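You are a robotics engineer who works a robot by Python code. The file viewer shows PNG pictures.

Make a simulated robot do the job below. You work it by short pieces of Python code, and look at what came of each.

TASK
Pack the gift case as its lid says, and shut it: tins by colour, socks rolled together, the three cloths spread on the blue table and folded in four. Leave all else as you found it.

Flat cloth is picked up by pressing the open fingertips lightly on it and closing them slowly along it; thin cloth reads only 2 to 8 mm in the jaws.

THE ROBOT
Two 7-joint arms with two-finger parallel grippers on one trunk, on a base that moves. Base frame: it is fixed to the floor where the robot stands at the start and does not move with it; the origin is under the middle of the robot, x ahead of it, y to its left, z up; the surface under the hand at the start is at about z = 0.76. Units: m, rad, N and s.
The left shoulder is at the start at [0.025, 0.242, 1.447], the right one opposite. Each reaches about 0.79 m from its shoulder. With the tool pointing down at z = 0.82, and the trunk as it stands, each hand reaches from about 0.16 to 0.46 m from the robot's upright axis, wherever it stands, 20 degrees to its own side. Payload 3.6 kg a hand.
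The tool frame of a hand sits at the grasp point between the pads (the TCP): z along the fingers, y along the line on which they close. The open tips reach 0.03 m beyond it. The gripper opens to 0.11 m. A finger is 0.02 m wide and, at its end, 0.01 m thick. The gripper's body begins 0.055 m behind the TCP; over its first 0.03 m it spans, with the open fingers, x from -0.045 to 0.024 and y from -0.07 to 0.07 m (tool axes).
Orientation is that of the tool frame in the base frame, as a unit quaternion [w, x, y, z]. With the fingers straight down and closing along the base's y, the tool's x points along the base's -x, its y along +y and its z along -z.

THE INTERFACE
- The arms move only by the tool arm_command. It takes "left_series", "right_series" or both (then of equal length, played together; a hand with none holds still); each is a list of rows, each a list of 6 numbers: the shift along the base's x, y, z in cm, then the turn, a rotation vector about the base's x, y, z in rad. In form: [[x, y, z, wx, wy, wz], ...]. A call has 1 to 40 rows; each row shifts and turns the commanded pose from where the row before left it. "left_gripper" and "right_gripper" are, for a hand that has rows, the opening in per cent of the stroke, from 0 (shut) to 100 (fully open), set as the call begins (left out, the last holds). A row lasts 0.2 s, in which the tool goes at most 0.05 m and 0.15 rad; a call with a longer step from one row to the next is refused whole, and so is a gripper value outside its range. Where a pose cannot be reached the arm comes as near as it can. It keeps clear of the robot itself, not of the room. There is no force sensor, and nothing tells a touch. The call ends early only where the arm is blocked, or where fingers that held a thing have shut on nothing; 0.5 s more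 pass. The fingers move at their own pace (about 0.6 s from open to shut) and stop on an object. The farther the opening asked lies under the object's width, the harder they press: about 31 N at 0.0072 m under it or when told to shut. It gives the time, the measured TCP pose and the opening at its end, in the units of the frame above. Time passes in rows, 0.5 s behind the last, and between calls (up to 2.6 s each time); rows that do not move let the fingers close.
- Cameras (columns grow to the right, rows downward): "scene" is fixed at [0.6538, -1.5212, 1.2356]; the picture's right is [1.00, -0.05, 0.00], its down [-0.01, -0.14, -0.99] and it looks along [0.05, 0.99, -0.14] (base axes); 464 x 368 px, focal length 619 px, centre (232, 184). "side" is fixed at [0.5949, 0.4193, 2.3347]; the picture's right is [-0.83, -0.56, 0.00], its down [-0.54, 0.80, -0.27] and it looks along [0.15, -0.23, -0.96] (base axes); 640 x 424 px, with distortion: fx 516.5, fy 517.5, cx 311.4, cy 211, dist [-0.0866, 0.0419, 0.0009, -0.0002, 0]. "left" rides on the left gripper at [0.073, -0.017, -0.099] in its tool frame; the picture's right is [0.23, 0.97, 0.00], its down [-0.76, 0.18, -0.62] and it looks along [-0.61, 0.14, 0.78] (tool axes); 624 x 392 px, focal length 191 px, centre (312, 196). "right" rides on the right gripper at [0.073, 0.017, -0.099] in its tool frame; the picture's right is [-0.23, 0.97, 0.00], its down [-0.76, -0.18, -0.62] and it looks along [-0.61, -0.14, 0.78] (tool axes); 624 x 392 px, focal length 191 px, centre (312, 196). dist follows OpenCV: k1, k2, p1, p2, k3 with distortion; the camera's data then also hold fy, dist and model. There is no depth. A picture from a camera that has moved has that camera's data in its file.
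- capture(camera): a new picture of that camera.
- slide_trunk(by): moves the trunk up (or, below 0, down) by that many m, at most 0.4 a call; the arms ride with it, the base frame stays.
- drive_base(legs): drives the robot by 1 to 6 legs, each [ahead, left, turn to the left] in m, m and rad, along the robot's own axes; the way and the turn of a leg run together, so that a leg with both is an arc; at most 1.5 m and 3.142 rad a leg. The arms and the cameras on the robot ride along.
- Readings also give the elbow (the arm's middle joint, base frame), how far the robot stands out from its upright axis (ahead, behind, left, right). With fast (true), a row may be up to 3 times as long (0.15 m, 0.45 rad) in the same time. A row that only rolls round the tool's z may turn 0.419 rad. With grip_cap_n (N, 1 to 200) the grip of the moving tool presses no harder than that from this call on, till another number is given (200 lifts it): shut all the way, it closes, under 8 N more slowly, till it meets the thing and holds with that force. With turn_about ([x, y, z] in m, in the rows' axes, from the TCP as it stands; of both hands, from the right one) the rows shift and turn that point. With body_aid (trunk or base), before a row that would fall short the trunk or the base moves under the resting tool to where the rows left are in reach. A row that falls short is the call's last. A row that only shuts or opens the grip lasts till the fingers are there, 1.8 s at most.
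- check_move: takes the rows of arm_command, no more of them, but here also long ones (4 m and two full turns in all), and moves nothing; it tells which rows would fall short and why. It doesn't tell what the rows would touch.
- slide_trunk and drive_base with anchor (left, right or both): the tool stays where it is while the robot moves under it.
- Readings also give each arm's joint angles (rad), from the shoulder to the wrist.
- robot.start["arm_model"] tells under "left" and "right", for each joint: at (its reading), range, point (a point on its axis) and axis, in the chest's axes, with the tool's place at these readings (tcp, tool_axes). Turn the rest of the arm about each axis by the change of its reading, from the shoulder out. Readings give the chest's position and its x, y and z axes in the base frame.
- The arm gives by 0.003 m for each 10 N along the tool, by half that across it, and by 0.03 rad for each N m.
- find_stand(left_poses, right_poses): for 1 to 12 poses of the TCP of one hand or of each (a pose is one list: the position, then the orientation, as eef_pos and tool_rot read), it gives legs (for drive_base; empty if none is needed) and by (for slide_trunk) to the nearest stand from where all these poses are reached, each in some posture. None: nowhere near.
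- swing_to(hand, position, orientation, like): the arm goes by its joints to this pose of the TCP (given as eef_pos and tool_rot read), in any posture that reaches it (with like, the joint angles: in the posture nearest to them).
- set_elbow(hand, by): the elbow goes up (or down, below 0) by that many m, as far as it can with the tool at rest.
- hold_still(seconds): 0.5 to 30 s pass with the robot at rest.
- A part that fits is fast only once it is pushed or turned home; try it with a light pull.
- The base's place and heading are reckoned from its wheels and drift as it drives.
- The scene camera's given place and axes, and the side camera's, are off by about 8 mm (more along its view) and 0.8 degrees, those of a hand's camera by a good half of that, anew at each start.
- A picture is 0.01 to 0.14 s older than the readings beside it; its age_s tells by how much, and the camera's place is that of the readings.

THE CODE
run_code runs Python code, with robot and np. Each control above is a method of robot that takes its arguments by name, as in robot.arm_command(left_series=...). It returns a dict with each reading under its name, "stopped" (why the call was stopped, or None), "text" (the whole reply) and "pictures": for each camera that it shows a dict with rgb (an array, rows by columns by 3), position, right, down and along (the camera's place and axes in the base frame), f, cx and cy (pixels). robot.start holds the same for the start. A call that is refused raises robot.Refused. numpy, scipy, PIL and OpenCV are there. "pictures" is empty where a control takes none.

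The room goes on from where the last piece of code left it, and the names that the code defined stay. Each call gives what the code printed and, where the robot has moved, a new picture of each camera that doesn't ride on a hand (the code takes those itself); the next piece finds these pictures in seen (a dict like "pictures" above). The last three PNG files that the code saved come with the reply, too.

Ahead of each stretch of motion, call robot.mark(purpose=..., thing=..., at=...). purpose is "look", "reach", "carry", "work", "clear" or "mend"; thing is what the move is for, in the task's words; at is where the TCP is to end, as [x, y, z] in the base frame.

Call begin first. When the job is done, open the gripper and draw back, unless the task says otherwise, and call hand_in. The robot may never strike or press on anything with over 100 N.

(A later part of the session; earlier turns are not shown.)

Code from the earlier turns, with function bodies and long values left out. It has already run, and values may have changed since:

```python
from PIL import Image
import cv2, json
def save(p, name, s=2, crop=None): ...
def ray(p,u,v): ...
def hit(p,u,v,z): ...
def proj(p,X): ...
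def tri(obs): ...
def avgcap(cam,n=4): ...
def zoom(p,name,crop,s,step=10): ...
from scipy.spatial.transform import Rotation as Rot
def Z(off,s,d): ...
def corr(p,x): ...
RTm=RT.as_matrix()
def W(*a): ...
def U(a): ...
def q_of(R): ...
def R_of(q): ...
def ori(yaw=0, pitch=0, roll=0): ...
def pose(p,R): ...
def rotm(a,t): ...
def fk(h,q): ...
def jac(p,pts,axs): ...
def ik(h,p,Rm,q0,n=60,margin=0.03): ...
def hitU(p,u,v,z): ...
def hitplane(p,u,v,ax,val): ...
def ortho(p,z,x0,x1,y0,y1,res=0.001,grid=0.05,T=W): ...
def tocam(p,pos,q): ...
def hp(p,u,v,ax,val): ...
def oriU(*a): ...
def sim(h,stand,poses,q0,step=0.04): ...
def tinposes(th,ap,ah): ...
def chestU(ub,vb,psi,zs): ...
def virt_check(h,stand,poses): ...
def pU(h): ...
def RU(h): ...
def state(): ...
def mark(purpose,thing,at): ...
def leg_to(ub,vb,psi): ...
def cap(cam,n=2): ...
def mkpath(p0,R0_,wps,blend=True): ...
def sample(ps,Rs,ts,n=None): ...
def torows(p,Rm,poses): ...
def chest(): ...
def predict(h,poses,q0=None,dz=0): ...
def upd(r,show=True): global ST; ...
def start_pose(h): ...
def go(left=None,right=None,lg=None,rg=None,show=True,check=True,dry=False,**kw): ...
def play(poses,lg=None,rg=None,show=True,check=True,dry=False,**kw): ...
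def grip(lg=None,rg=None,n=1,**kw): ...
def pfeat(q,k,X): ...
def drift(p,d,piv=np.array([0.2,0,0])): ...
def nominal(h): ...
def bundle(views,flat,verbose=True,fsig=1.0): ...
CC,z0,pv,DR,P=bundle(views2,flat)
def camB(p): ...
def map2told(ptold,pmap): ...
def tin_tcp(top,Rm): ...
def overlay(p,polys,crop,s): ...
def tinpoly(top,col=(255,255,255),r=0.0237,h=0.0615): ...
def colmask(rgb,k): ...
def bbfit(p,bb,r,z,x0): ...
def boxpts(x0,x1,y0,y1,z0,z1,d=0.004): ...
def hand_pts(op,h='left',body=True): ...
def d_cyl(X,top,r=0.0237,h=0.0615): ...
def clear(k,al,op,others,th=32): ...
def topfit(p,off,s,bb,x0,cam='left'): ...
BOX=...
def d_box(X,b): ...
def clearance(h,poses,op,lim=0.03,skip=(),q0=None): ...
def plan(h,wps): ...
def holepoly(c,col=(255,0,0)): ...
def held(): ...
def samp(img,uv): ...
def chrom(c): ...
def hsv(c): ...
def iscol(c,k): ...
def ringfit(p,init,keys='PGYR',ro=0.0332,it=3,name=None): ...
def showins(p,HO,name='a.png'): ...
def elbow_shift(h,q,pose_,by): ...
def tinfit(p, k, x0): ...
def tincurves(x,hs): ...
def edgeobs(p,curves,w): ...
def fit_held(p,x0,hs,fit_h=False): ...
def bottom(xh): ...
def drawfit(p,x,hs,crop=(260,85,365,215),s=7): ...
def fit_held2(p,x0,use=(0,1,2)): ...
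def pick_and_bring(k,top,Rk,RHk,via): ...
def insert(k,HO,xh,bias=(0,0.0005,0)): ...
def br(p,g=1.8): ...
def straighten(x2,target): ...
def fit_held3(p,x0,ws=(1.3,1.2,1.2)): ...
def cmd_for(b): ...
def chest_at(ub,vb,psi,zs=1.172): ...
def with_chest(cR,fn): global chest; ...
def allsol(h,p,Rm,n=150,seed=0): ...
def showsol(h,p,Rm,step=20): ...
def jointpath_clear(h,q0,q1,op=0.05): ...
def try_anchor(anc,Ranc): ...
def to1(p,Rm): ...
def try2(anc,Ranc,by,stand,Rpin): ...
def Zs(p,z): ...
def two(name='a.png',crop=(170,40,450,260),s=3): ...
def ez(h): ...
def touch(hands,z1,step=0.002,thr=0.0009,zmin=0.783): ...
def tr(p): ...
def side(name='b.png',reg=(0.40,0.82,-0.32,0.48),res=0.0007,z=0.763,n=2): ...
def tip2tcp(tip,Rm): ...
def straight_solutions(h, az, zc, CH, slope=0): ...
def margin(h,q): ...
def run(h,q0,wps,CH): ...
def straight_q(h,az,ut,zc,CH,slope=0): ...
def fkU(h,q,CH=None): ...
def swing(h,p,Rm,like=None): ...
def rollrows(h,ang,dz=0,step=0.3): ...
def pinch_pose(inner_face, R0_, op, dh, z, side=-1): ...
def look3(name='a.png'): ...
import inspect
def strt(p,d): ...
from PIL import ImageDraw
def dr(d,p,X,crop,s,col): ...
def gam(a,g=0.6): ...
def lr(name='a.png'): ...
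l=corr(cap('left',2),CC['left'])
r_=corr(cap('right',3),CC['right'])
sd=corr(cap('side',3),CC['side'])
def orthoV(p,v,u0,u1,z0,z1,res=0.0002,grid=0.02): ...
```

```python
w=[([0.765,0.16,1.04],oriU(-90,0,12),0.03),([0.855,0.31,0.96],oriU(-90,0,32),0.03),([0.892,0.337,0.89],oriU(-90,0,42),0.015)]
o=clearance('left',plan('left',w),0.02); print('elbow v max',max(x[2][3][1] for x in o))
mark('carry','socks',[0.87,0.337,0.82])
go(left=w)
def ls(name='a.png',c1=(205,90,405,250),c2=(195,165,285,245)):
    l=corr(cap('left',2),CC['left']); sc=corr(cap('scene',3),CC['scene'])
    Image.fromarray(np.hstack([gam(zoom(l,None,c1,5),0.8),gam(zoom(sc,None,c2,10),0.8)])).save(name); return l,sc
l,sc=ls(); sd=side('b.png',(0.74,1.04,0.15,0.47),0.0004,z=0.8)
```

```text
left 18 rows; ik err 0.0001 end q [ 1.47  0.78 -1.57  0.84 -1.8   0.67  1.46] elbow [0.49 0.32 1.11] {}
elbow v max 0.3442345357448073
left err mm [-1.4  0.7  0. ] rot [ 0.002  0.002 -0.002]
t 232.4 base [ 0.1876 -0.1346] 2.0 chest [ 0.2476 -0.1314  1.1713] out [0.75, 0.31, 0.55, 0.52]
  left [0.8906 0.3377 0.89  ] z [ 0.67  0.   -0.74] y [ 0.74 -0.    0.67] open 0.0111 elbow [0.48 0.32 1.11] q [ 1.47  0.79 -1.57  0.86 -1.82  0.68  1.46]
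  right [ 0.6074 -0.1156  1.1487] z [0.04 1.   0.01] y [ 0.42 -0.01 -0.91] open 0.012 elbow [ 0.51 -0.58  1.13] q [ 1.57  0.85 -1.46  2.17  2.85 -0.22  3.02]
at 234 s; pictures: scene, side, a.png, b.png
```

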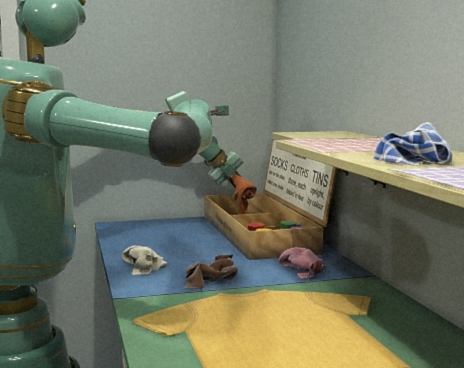

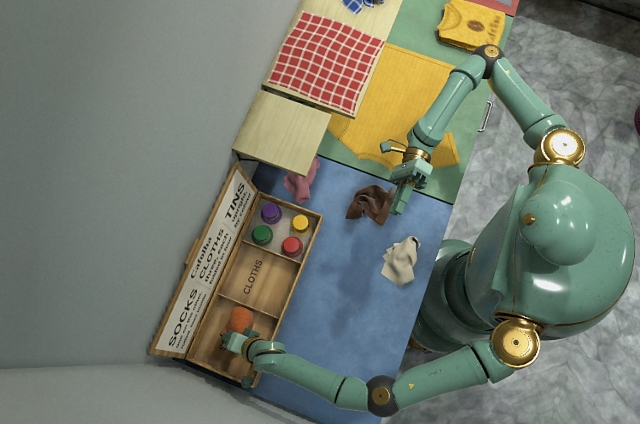

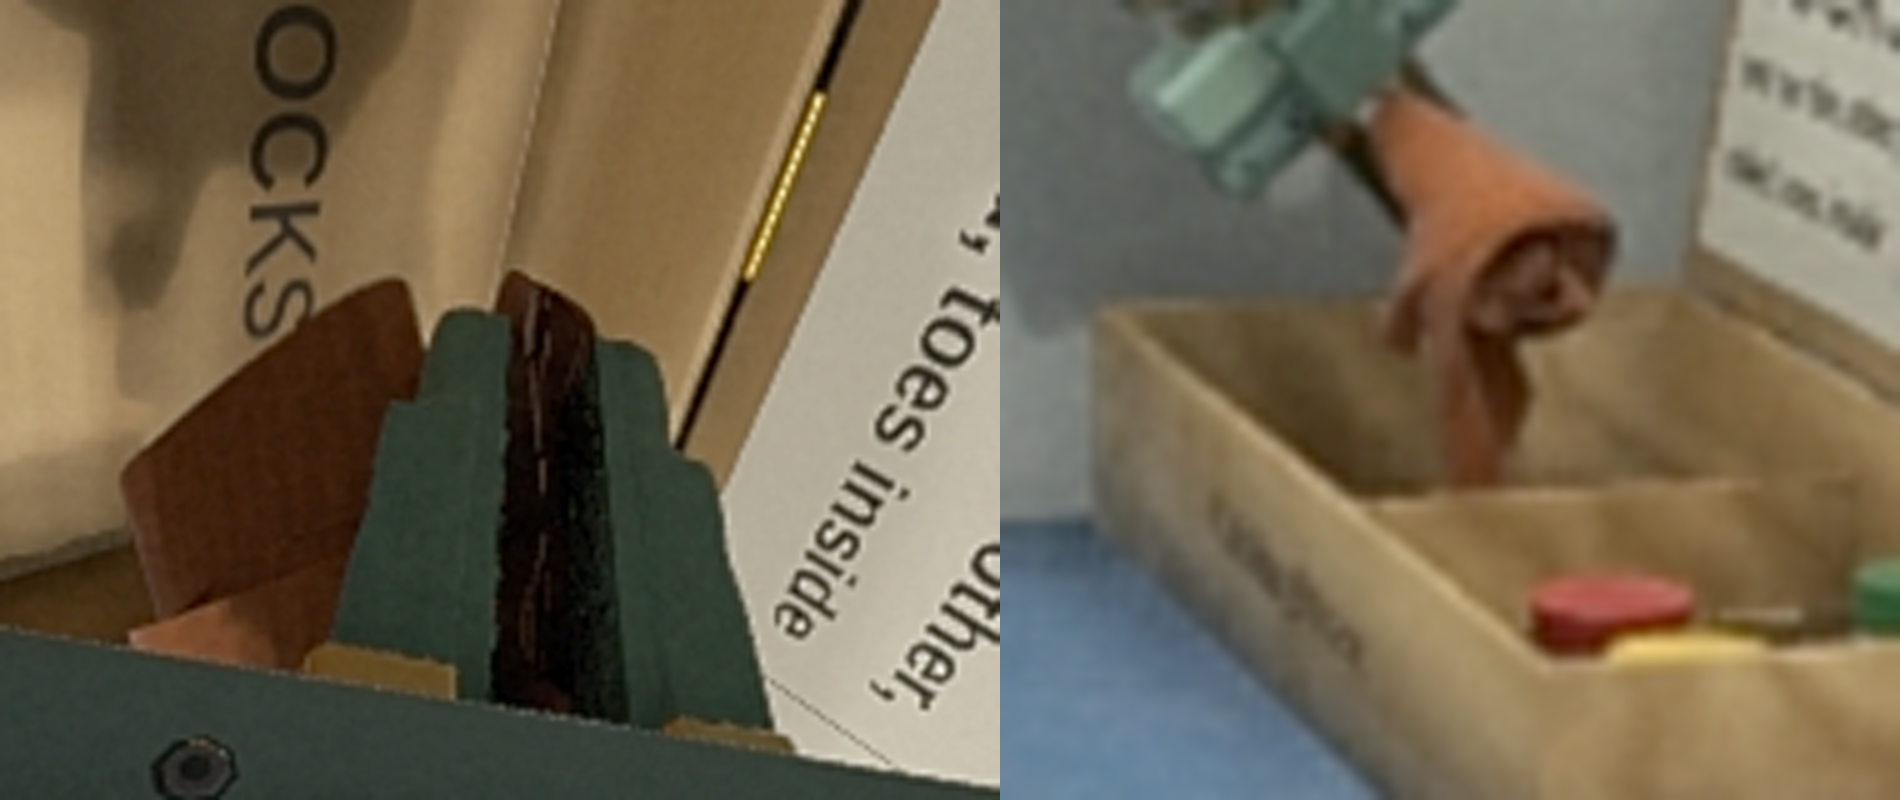

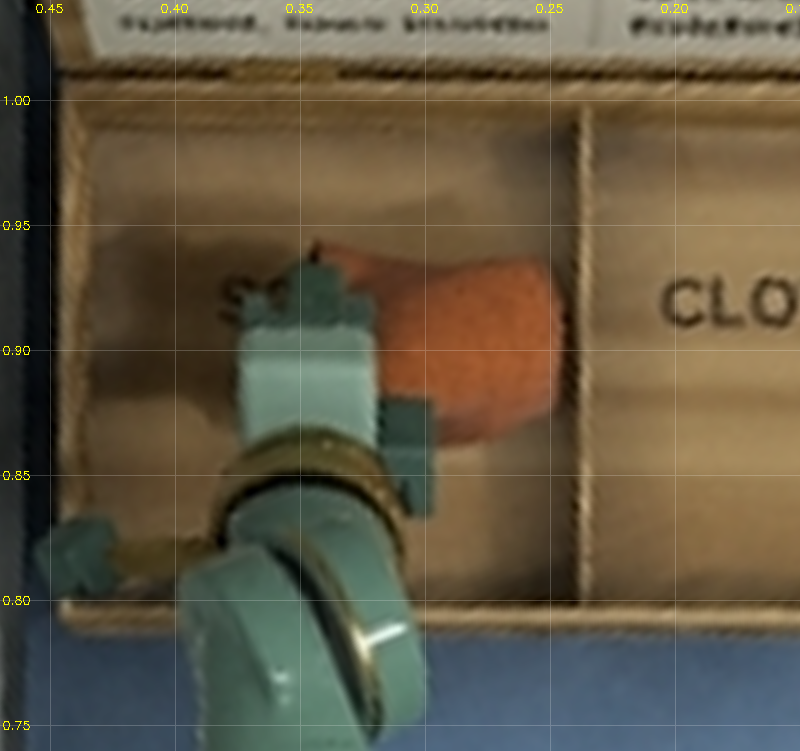

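```python
w=[([0.908,0.342,0.852],oriU(-90,0,43),0.01),([0.888,0.342,0.836],oriU(-90,0,38),0.006),([0.874,0.342,0.818],oriU(-90,0,28),0.005)]
o=clearance('left',plan('left',w),0.045); print('elbow v max',max(x[2][3][1] for x in o))
go(left=w)
l,sc=ls(); sd=side('b.png',(0.74,1.04,0.15,0.47),0.0004,z=0.8)
```

```text
left 13 rows; ik err 0.0007 end q [ 1.4   0.45 -1.5   0.19 -1.6   0.93  0.91] elbow [0.53 0.23 1.07] {('wall', 'hand'): (0.028, 12), ('caseF', 'hand'): (0.002, 12), ('table', 'hand'): (0.017, 12)}
elbow v max 0.30885512783793406
left err mm [-1.3  0.9  0.7] rot [ 0.001 -0.001 -0.002]
t 236.8 base [ 0.1876 -0.1346] 2.0 chest [ 0.2475 -0.1311  1.1713] out [0.73, 0.31, 0.55, 0.52]
  left [0.8727 0.3429 0.8187] z [ 0.47 -0.   -0.88] y [ 0.88 -0.    0.47] open 0.0111 elbow [0.52 0.25 1.08] q [ 1.4   0.52 -1.52  0.32 -1.63  0.91  1.  ]
  right [ 0.6074 -0.1152  1.1487] z [0.04 1.   0.01] y [ 0.42 -0.01 -0.91] open 0.012 elbow [ 0.51 -0.58  1.13] q [ 1.57  0.85 -1.46  2.17  2.85 -0.22  3.02]
at 237 s; pictures: scene, side, a.png, b.png
```

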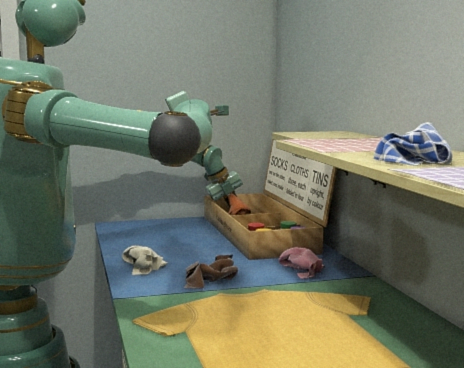

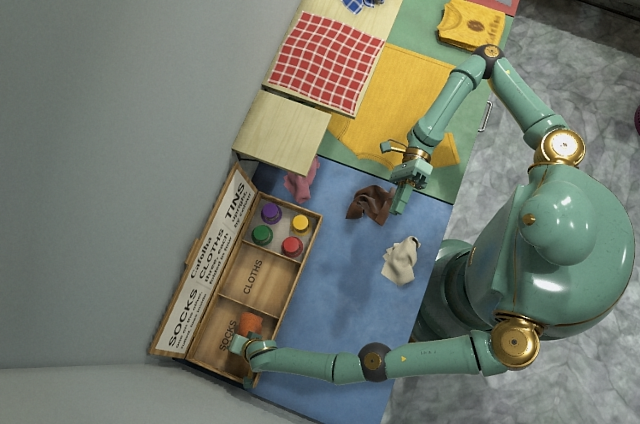

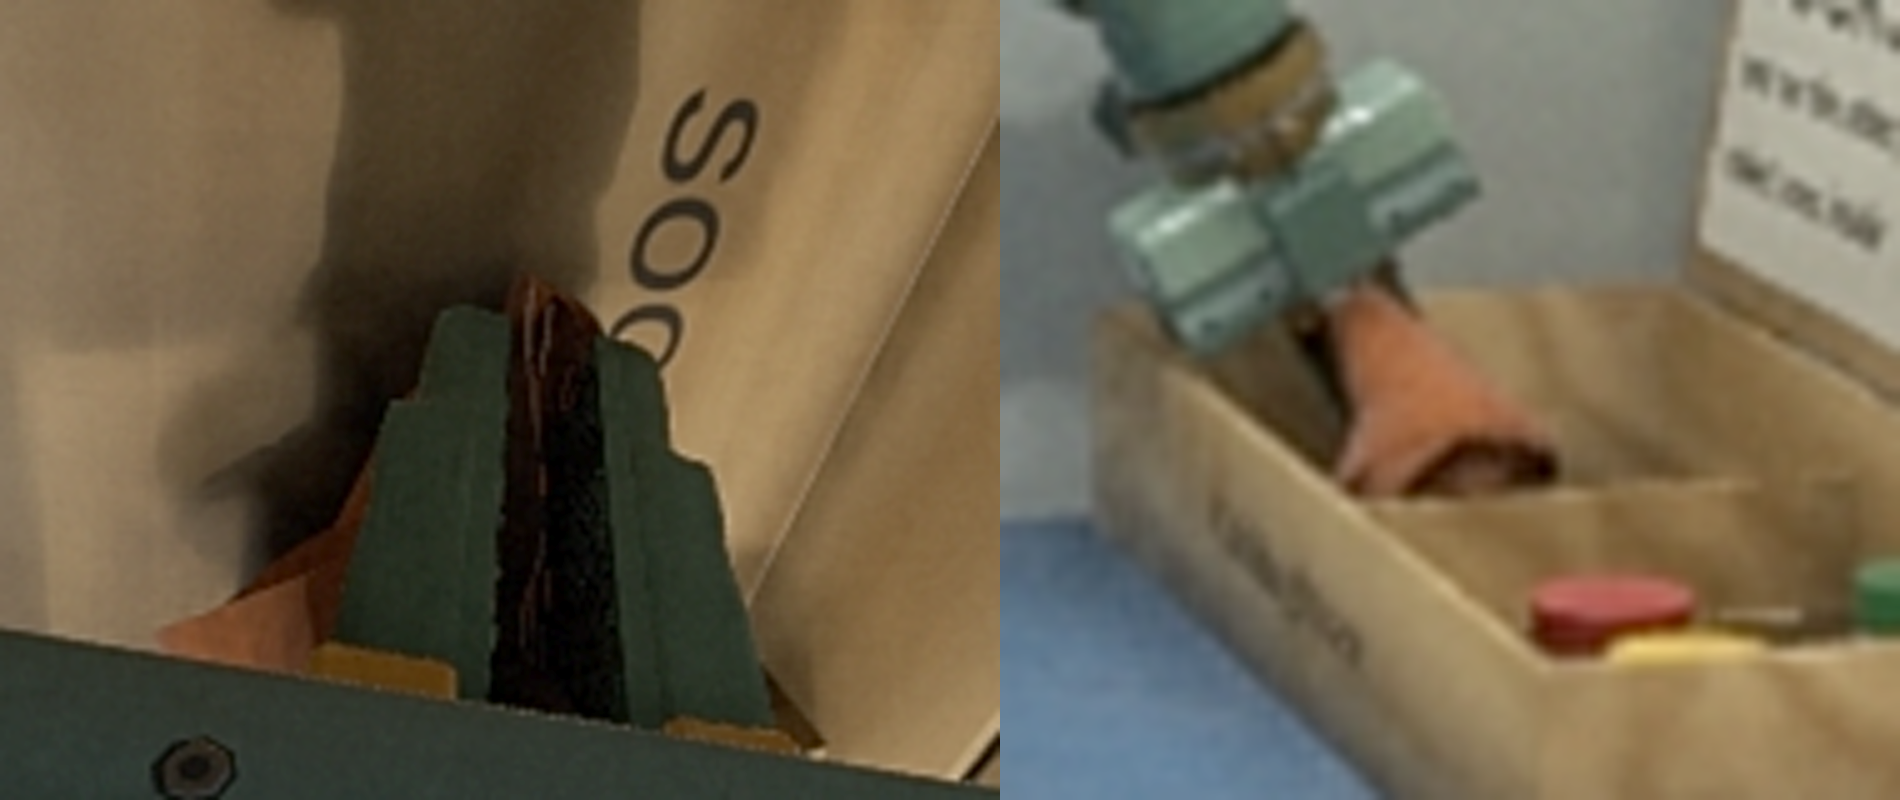

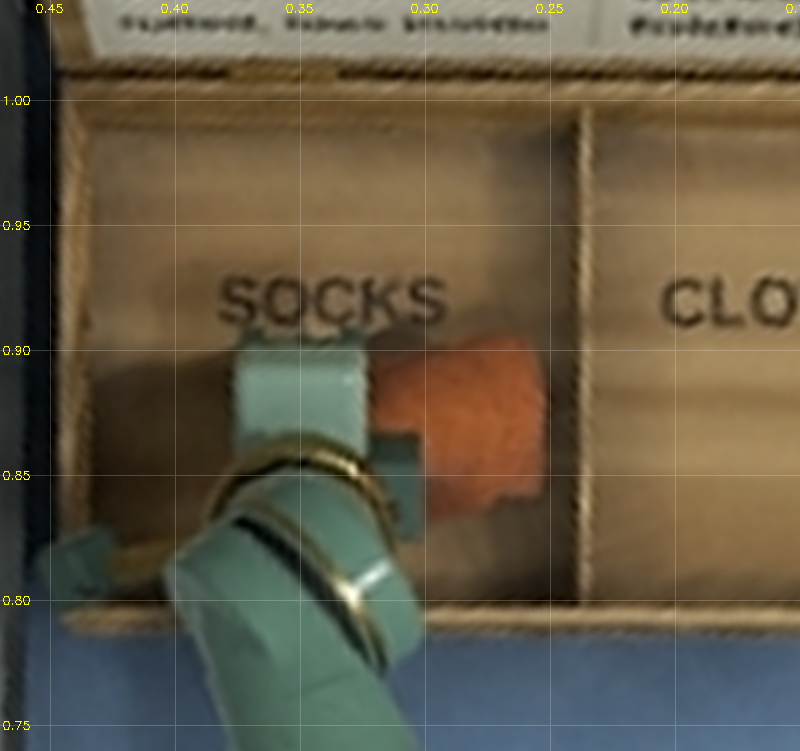

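```python
pL,RLc=start_pose('left')
mark('clear','socks',pL-0.07*RLc[:,2])
go(left=[(pL+[0,0,0.002],None,0.001,4),(pL+[-0.003,0.003,0.006],None,0.002,3)],lg=0.042,grip_cap_n=16,show=False)
go(left=[(pL-0.05*RLc[:,2]+[0,0.004,0],None,0.007),(pL-0.085*RLc[:,2]+[0,0.0,0],None,0.012)])
l,sc=ls(); sd=side('b.png',(0.74,1.04,0.15,0.47),0.0004,z=0.8)
```

```text
left err mm [-1.7  0.6 -0.2] rot [ 0.001 -0.001 -0.002]
t 241.8 base [ 0.1876 -0.1346] 2.0 chest [ 0.2478 -0.1314  1.1713] out [0.7, 0.31, 0.56, 0.52]
  left [0.8323 0.3426 0.8929] z [ 0.47 -0.   -0.88] y [ 0.88 -0.    0.47] open 0.042 elbow [0.46 0.35 1.13] q [ 1.57  0.91 -1.66  1.06 -1.89  0.98  1.47]
  right [ 0.6076 -0.1155  1.1485] z [0.04 1.   0.01] y [ 0.42 -0.01 -0.91] open 0.012 elbow [ 0.51 -0.58  1.13] q [ 1.57  0.85 -1.46  2.17  2.85 -0.22  3.02]
at 242 s; pictures: scene, side, a.png, b.png
```

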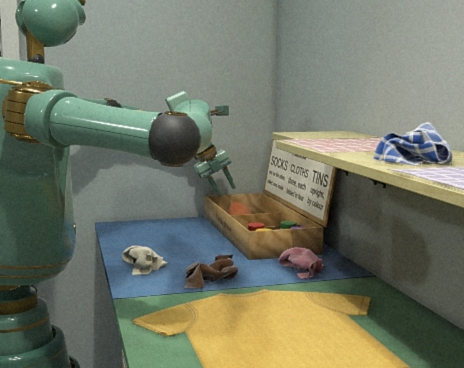

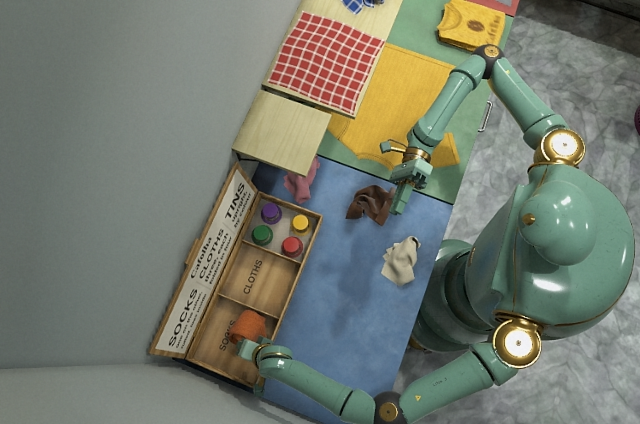

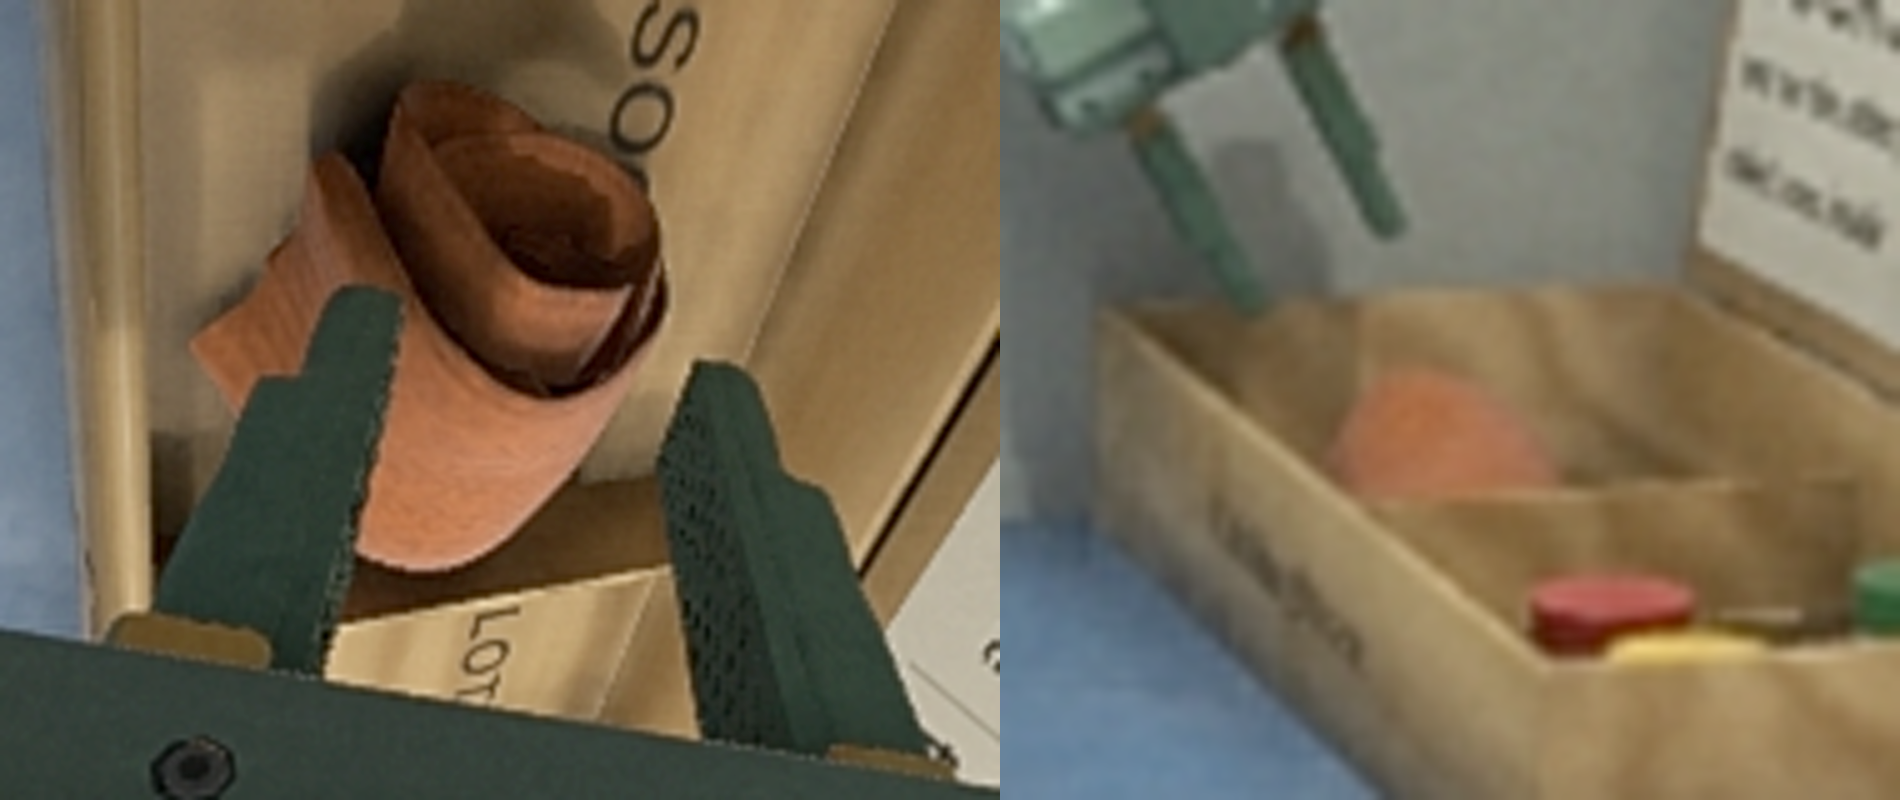

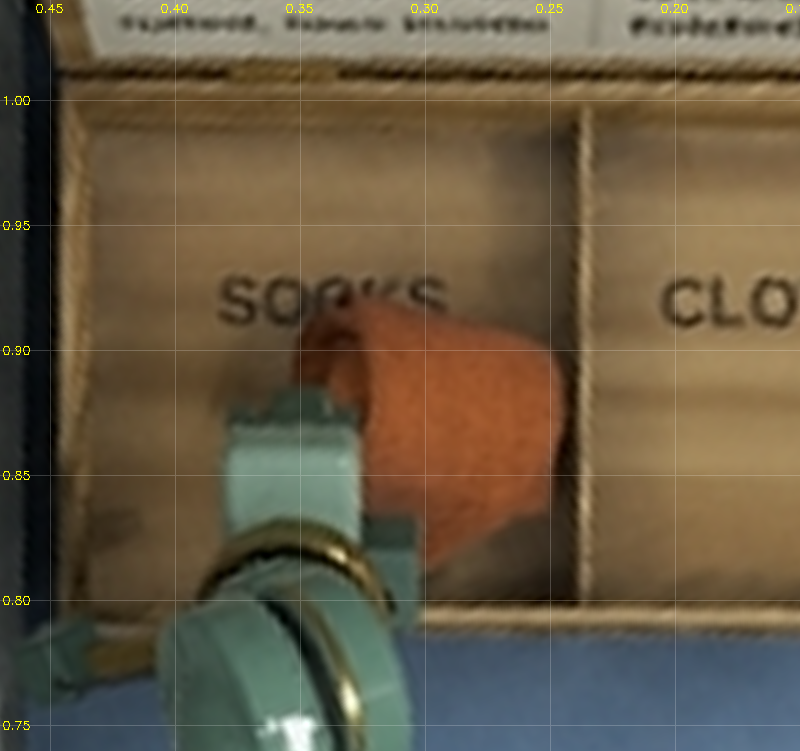

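```python
sd=corr(cap('side',8),CC['side']); sc=corr(cap('scene',8),CC['scene'])
Image.fromarray(gam(ortho(sd,0.775,0.42,1.0,-0.32,0.08,res=0.0005),0.8)).save('a.png')
Image.fromarray(gam(zoom(sc,None,(110,235,335,300),8),0.8)).save('b.png')
print(hitplane if 'hitplane' in globals() else None); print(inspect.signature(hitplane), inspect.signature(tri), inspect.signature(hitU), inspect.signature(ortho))
```

```text
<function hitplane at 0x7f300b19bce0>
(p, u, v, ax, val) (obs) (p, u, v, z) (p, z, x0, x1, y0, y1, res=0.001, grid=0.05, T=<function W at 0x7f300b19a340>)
at 242 s; pictures: a.png, b.png
```

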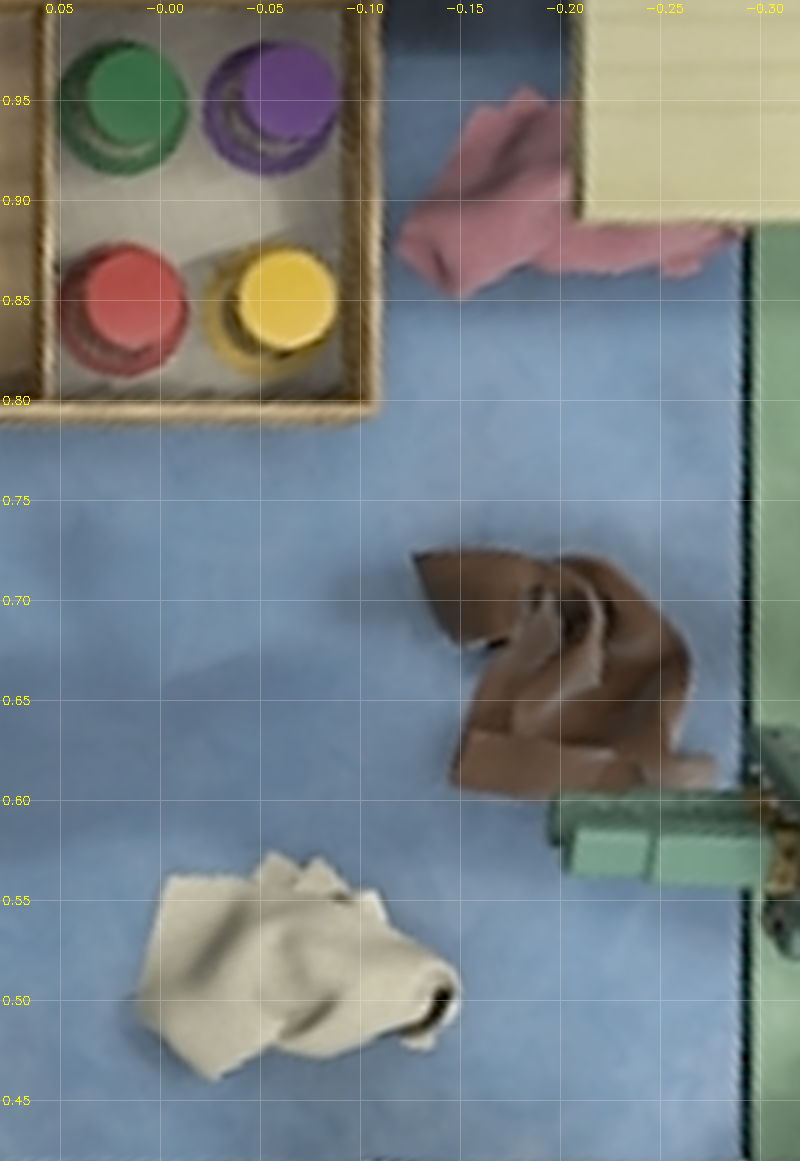

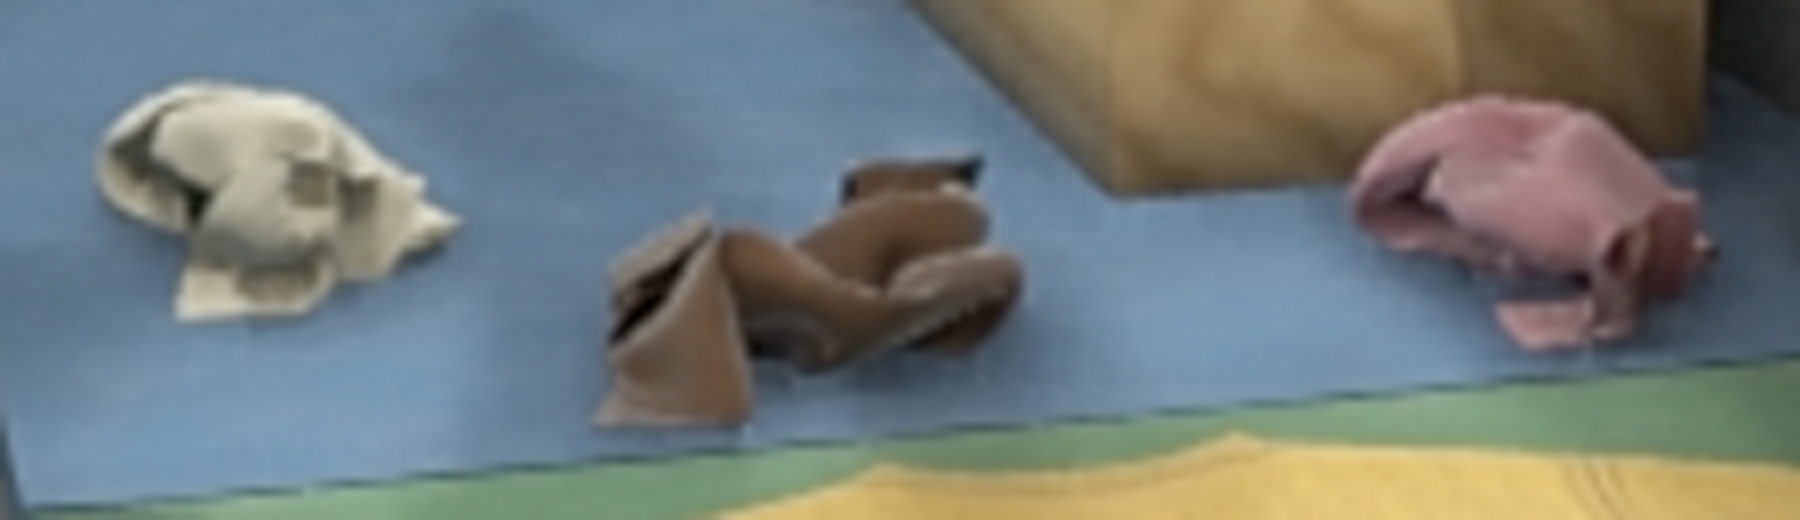

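```python
wl=[([0.80,0.24,0.95],oriU(-100,0,20),0.03),([0.71,0.10,0.96],oriU(-150,0,5),0.035),([0.60,0.03,0.91],oriU(-205,0,0),0.03)]
p0,R0_=start_pose('right')
wr=[([0.607,-0.15,1.11],oriU(90,72,0)@rotm([0,0,1],2.4),0.03),([0.605,-0.19,1.05],oriU(90,60,0)@rotm([0,0,1],1.2),0.03),([0.60,-0.21,1.0],oriU(90,50,0),0.03)]
print(Rot.from_matrix(oriU(90,90,0).T@R0_).as_rotvec())
for h,w in(('left',wl),('right',wr)):
    o=clearance(h,plan(h,w),0.04); print(np.array([np.r_[x[1],x[2][3]] for x in o])[::3].round(2))
go(left=wl,right=wr,dry=True)
```

```text
[ 0.0221  0.0349 -2.0061]
left 18 rows; ik err 0.0 end q [ 1.89  0.65 -1.99  2.07 -2.03  1.46  0.5 ] elbow [0.51 0.29 1.2 ] {}
[[ 1.62  0.92 -1.69  1.15 -1.92  1.05  1.49  0.46  0.35  1.14]
 [ 1.76  0.91 -1.75  1.38 -1.98  1.28  1.51  0.47  0.35  1.17]
 [ 1.82  0.88 -1.8   1.54 -1.95  1.4   1.25  0.47  0.34  1.18]
 [ 1.88  0.79 -1.85  1.66 -1.92  1.51  1.    0.49  0.32  1.2 ]
 [ 1.9   0.75 -1.9   1.81 -1.93  1.52  0.79  0.5   0.31  1.2 ]
 [ 1.89  0.71 -1.95  1.97 -1.99  1.48  0.61  0.51  0.3   1.2 ]]
right 33 rows; ik err 0.0 end q [ 1.06  0.91 -0.94  2.19  2.   -1.24 -0.14] elbow [ 0.46 -0.6   1.05] {}
[[ 1.57  0.85 -1.44  2.15  2.81 -0.28  2.97  0.51 -0.58  1.13]
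 [ 1.53  0.86 -1.38  2.12  2.68 -0.42  2.77  0.5  -0.58  1.13]
 [ 1.5   0.86 -1.33  2.11  2.56 -0.54  2.56  0.5  -0.58  1.12]
 [ 1.48  0.87 -1.29  2.11  2.43 -0.62  2.34  0.5  -0.59  1.12]
 [ 1.46  0.89 -1.25  2.14  2.29 -0.67  2.12  0.5  -0.59  1.12]
 [ 1.4   0.9  -1.19  2.15  2.22 -0.76  1.82  0.49 -0.59  1.11]
 [ 1.33  0.91 -1.12  2.15  2.21 -0.88  1.47  0.48 -0.6   1.1 ]
 [ 1.26  0.92 -1.08  2.16  2.16 -0.97  1.14  0.48 -0.6   1.09]
 [ 1.2   0.93 -1.03  2.17  2.11 -1.04  0.79  0.47 -0.6   1.08]
 [ 1.15  0.92 -0.99  2.16  2.1  -1.13  0.43  0.47 -0.6   1.07]
 [ 1.1   0.91 -0.96  2.17  2.05 -1.21  0.09  0.46 -0.6   1.06]]
CHECK 33 rows: every row is in reach
at 242 s; pictures: scene, side
```

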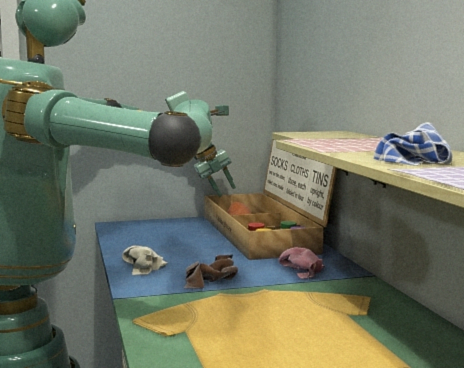

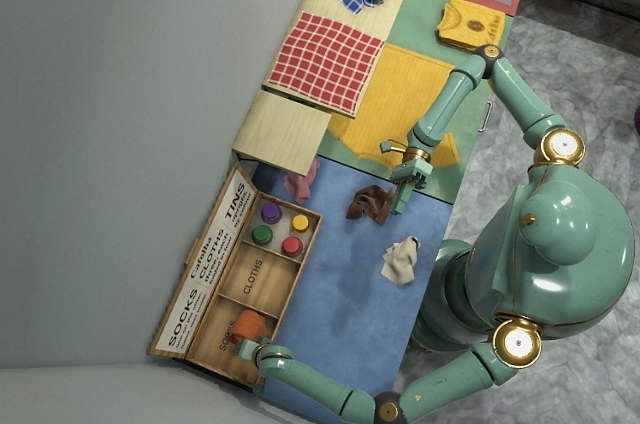

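```python
mark('reach','cloths',[0.5615,-0.005,0.80])
go(left=wl,right=wr,lg=0.036,rg=0.05)
l=corr(cap('left',4),CC['left']); r_=corr(cap('right',4),CC['right'])
Image.fromarray(gam(ortho(l,0.77,0.43,0.64,-0.18,0.06,res=0.00025),1.0)).save('a.png')
save(l,'b.png',2); save(r_,'c.png',2)
```

```text
left err mm [-0.9  0.3  0.7] rot [-0.004  0.001  0.001]
right err mm [-0.5  0.7 -1.4] rot [-0.002 -0.003  0.003]
t 248.9 base [ 0.1876 -0.1346] 2.0 chest [ 0.2477 -0.1316  1.1707] out [0.51, 0.31, 0.48, 0.55]
  left [0.5991 0.0303 0.9107] z [-0. -0. -1.] y [-0.42 -0.91  0.  ] open 0.0372 elbow [0.51 0.29 1.2 ] q [ 1.9   0.66 -2.    2.08 -2.02  1.44  0.51]
  right [ 0.5995 -0.2093  0.9986] z [-0.    0.76 -0.64] y [-1. -0. -0.] open 0.0501 elbow [ 0.46 -0.6   1.05] q [ 1.06  0.91 -0.94  2.19  1.99 -1.24 -0.13]
at 249 s; pictures: scene, side, a.png, b.png, c.png
```

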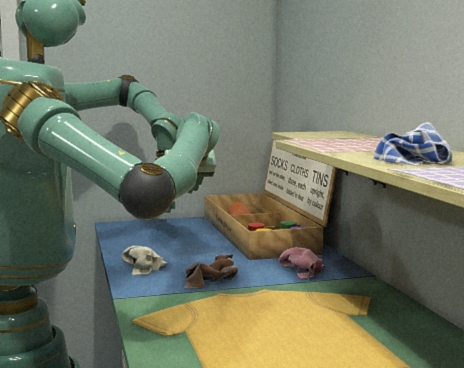

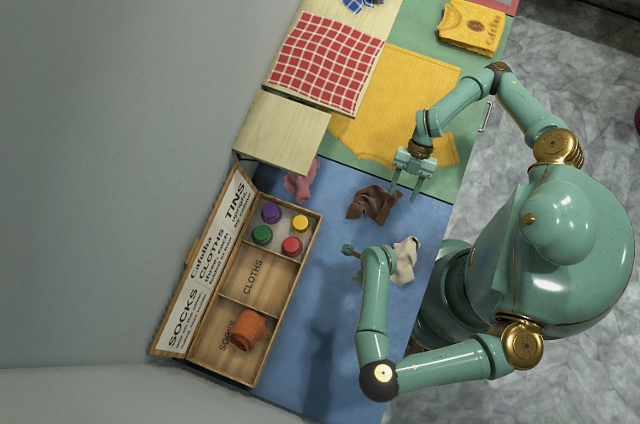

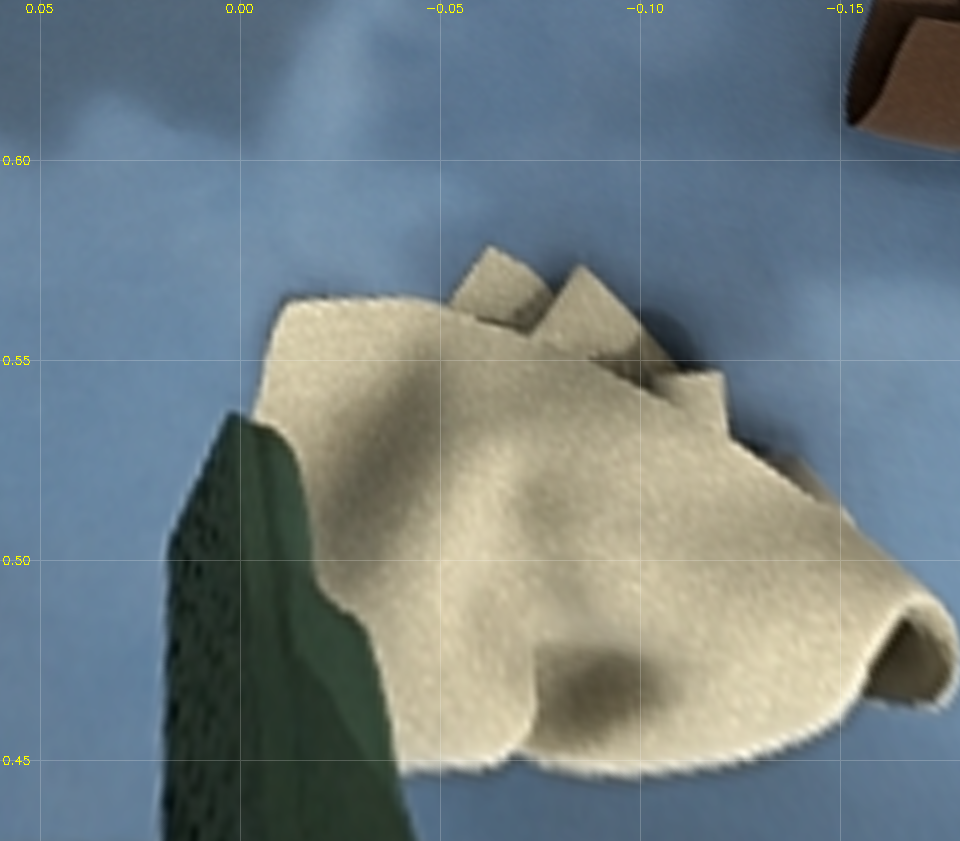

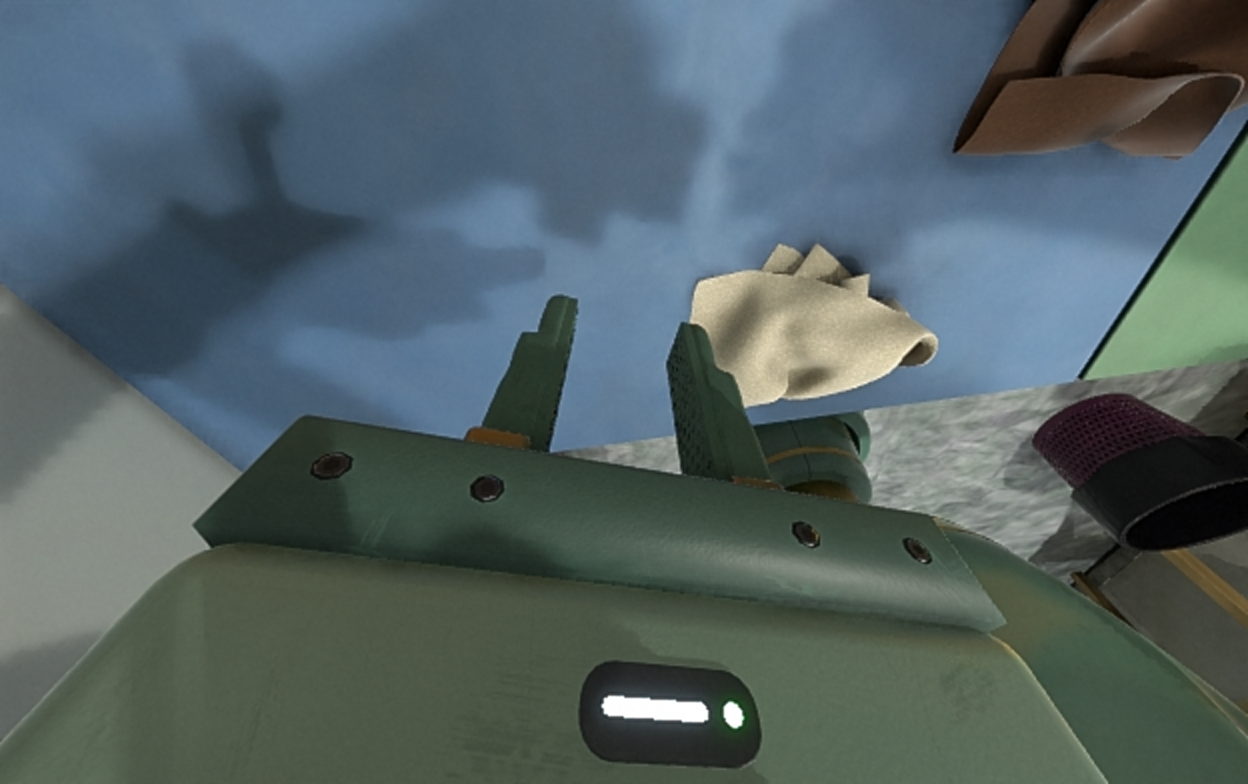

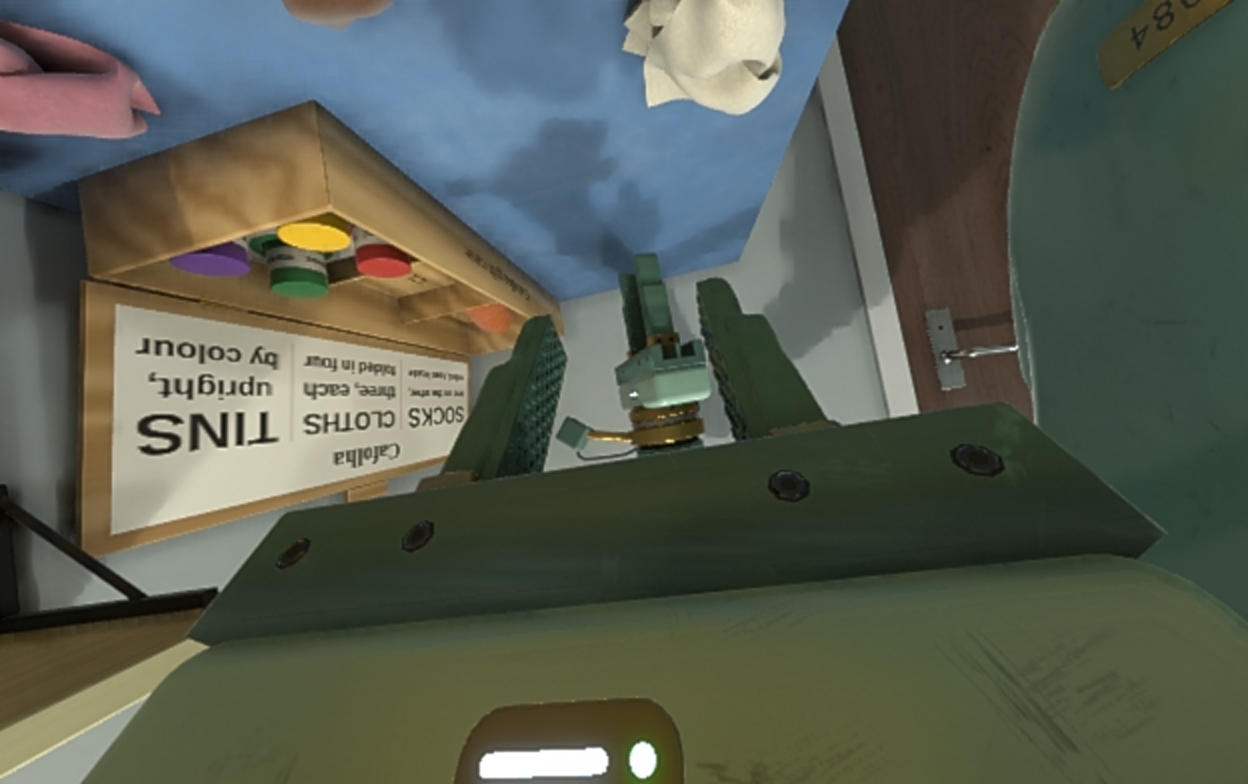

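```python
l=corr(cap('left',8),CC['left']); r_=corr(cap('right',8),CC['right']); sc=corr(cap('scene',8),CC['scene'])
Image.fromarray(zoom(l,None,(340,110,475,205),11)).save('a.png')
Image.fromarray(np.hstack([zoom(r_,None,(300,0,400,65),10)[:650],zoom(sc,None,(115,235,175,285),13)])).save('b.png')
```

```text
at 249 s; pictures: a.png, b.png
```

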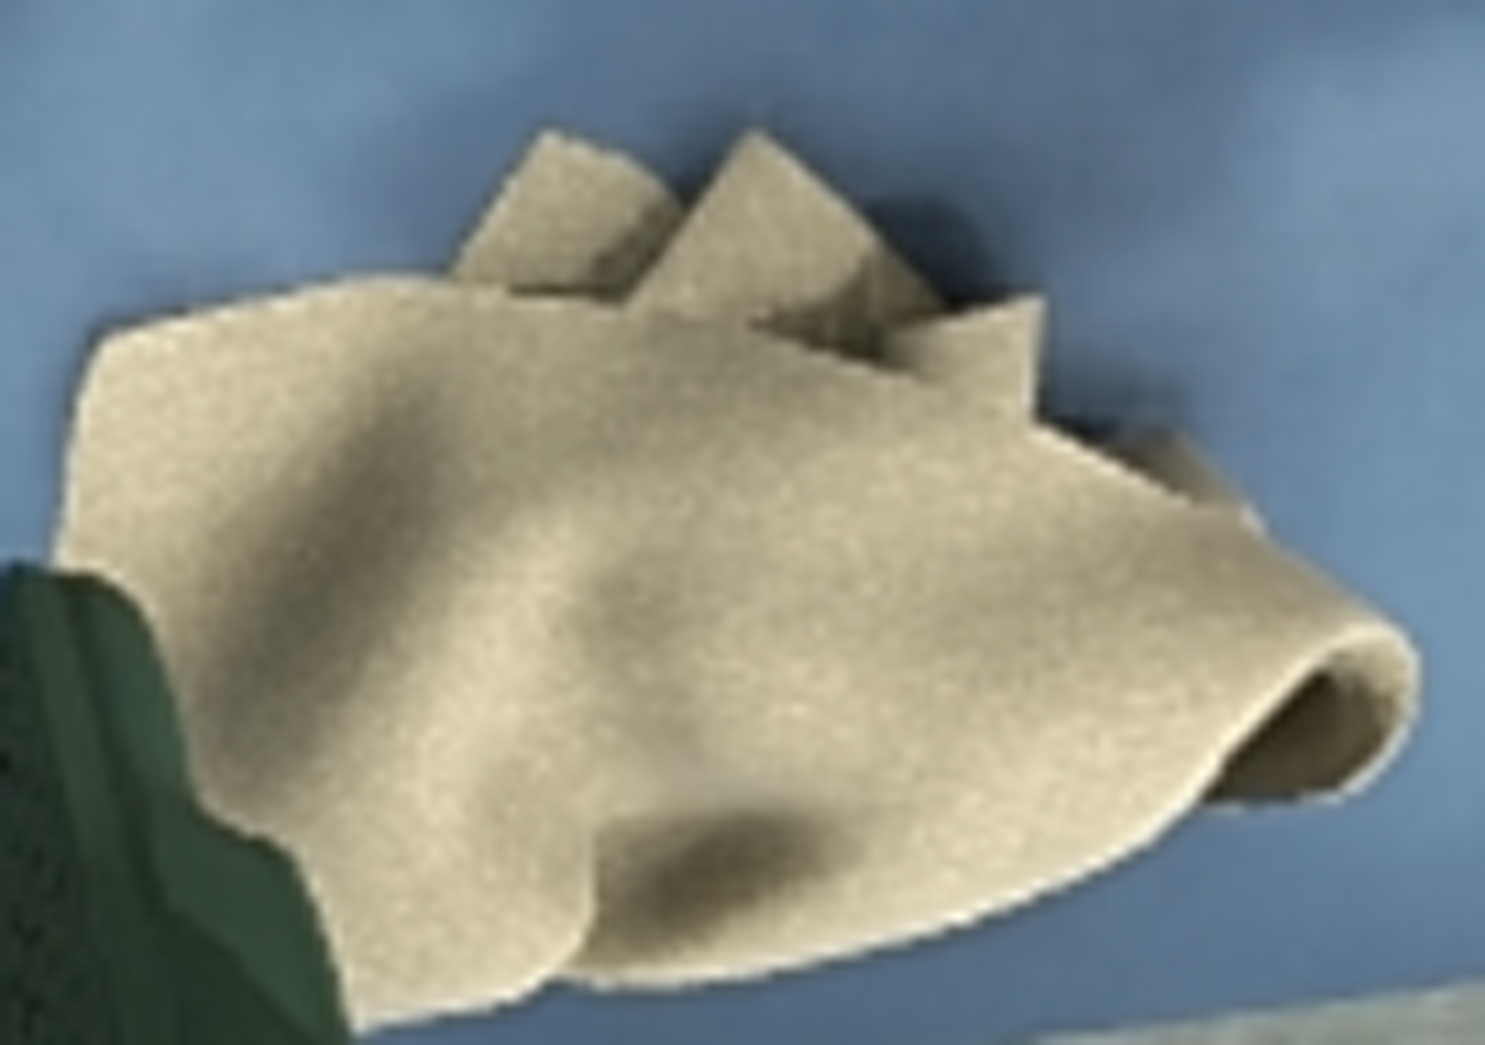

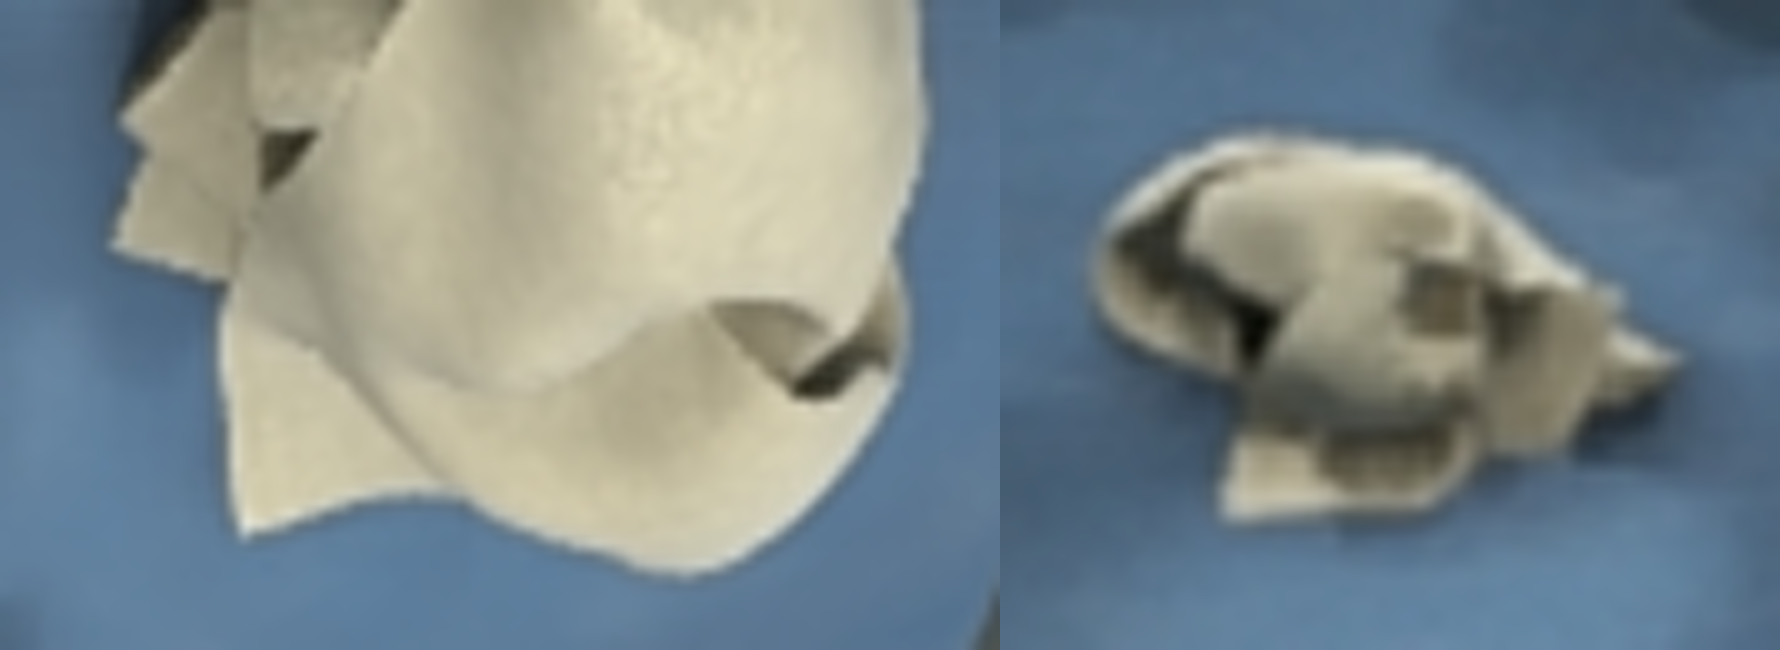

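```python
def px(x,y,crop,s,dx=0): return (crop[0]+(x-dx)/s-0.5,crop[1]+y/s-0.5)
sd=corr(cap('side',6),CC['side'])
for nm,a,b in (('tip',(103,342),(243,540)),('t2',(550,130),(110,247)),('t3',(757,128),(120,120))):
    A=px(*a,(340,110),11); B=px(*b,(300,0),10)
    X,e=tri([(l,*A),(r_,*B)]); print(nm,U(X).round(4),e,hitU(l,*A,0.763).round(4),hitU(r_,*B,0.763).round(4))
print(U(l['position']),U(r_['position']))
print(hitU(sc,*px(1228,520,(115,235),13,1000),0.762))
```

```text
tip [ 0.5612 -0.013   0.7577] [0.0018, 0.0018] [ 0.5616 -0.0121  0.763 ] [ 0.5633 -0.0211  0.763 ]
t2 [ 0.575  -0.068   0.7537] [0.0019, 0.0019] [ 0.5765 -0.0646  0.763 ] [ 0.5769 -0.0788  0.763 ]
t3 [ 0.5716 -0.09    0.7585] [0.0015, 0.0015] [ 0.5719 -0.0879  0.763 ] [ 0.5731 -0.0952  0.763 ]
[0.6715 0.0158 1.0112] [ 0.5817 -0.3307  1.003 ]
[ 0.4718 -0.1456  0.762 ]
at 249 s; pictures: none, as the robot has not moved
```

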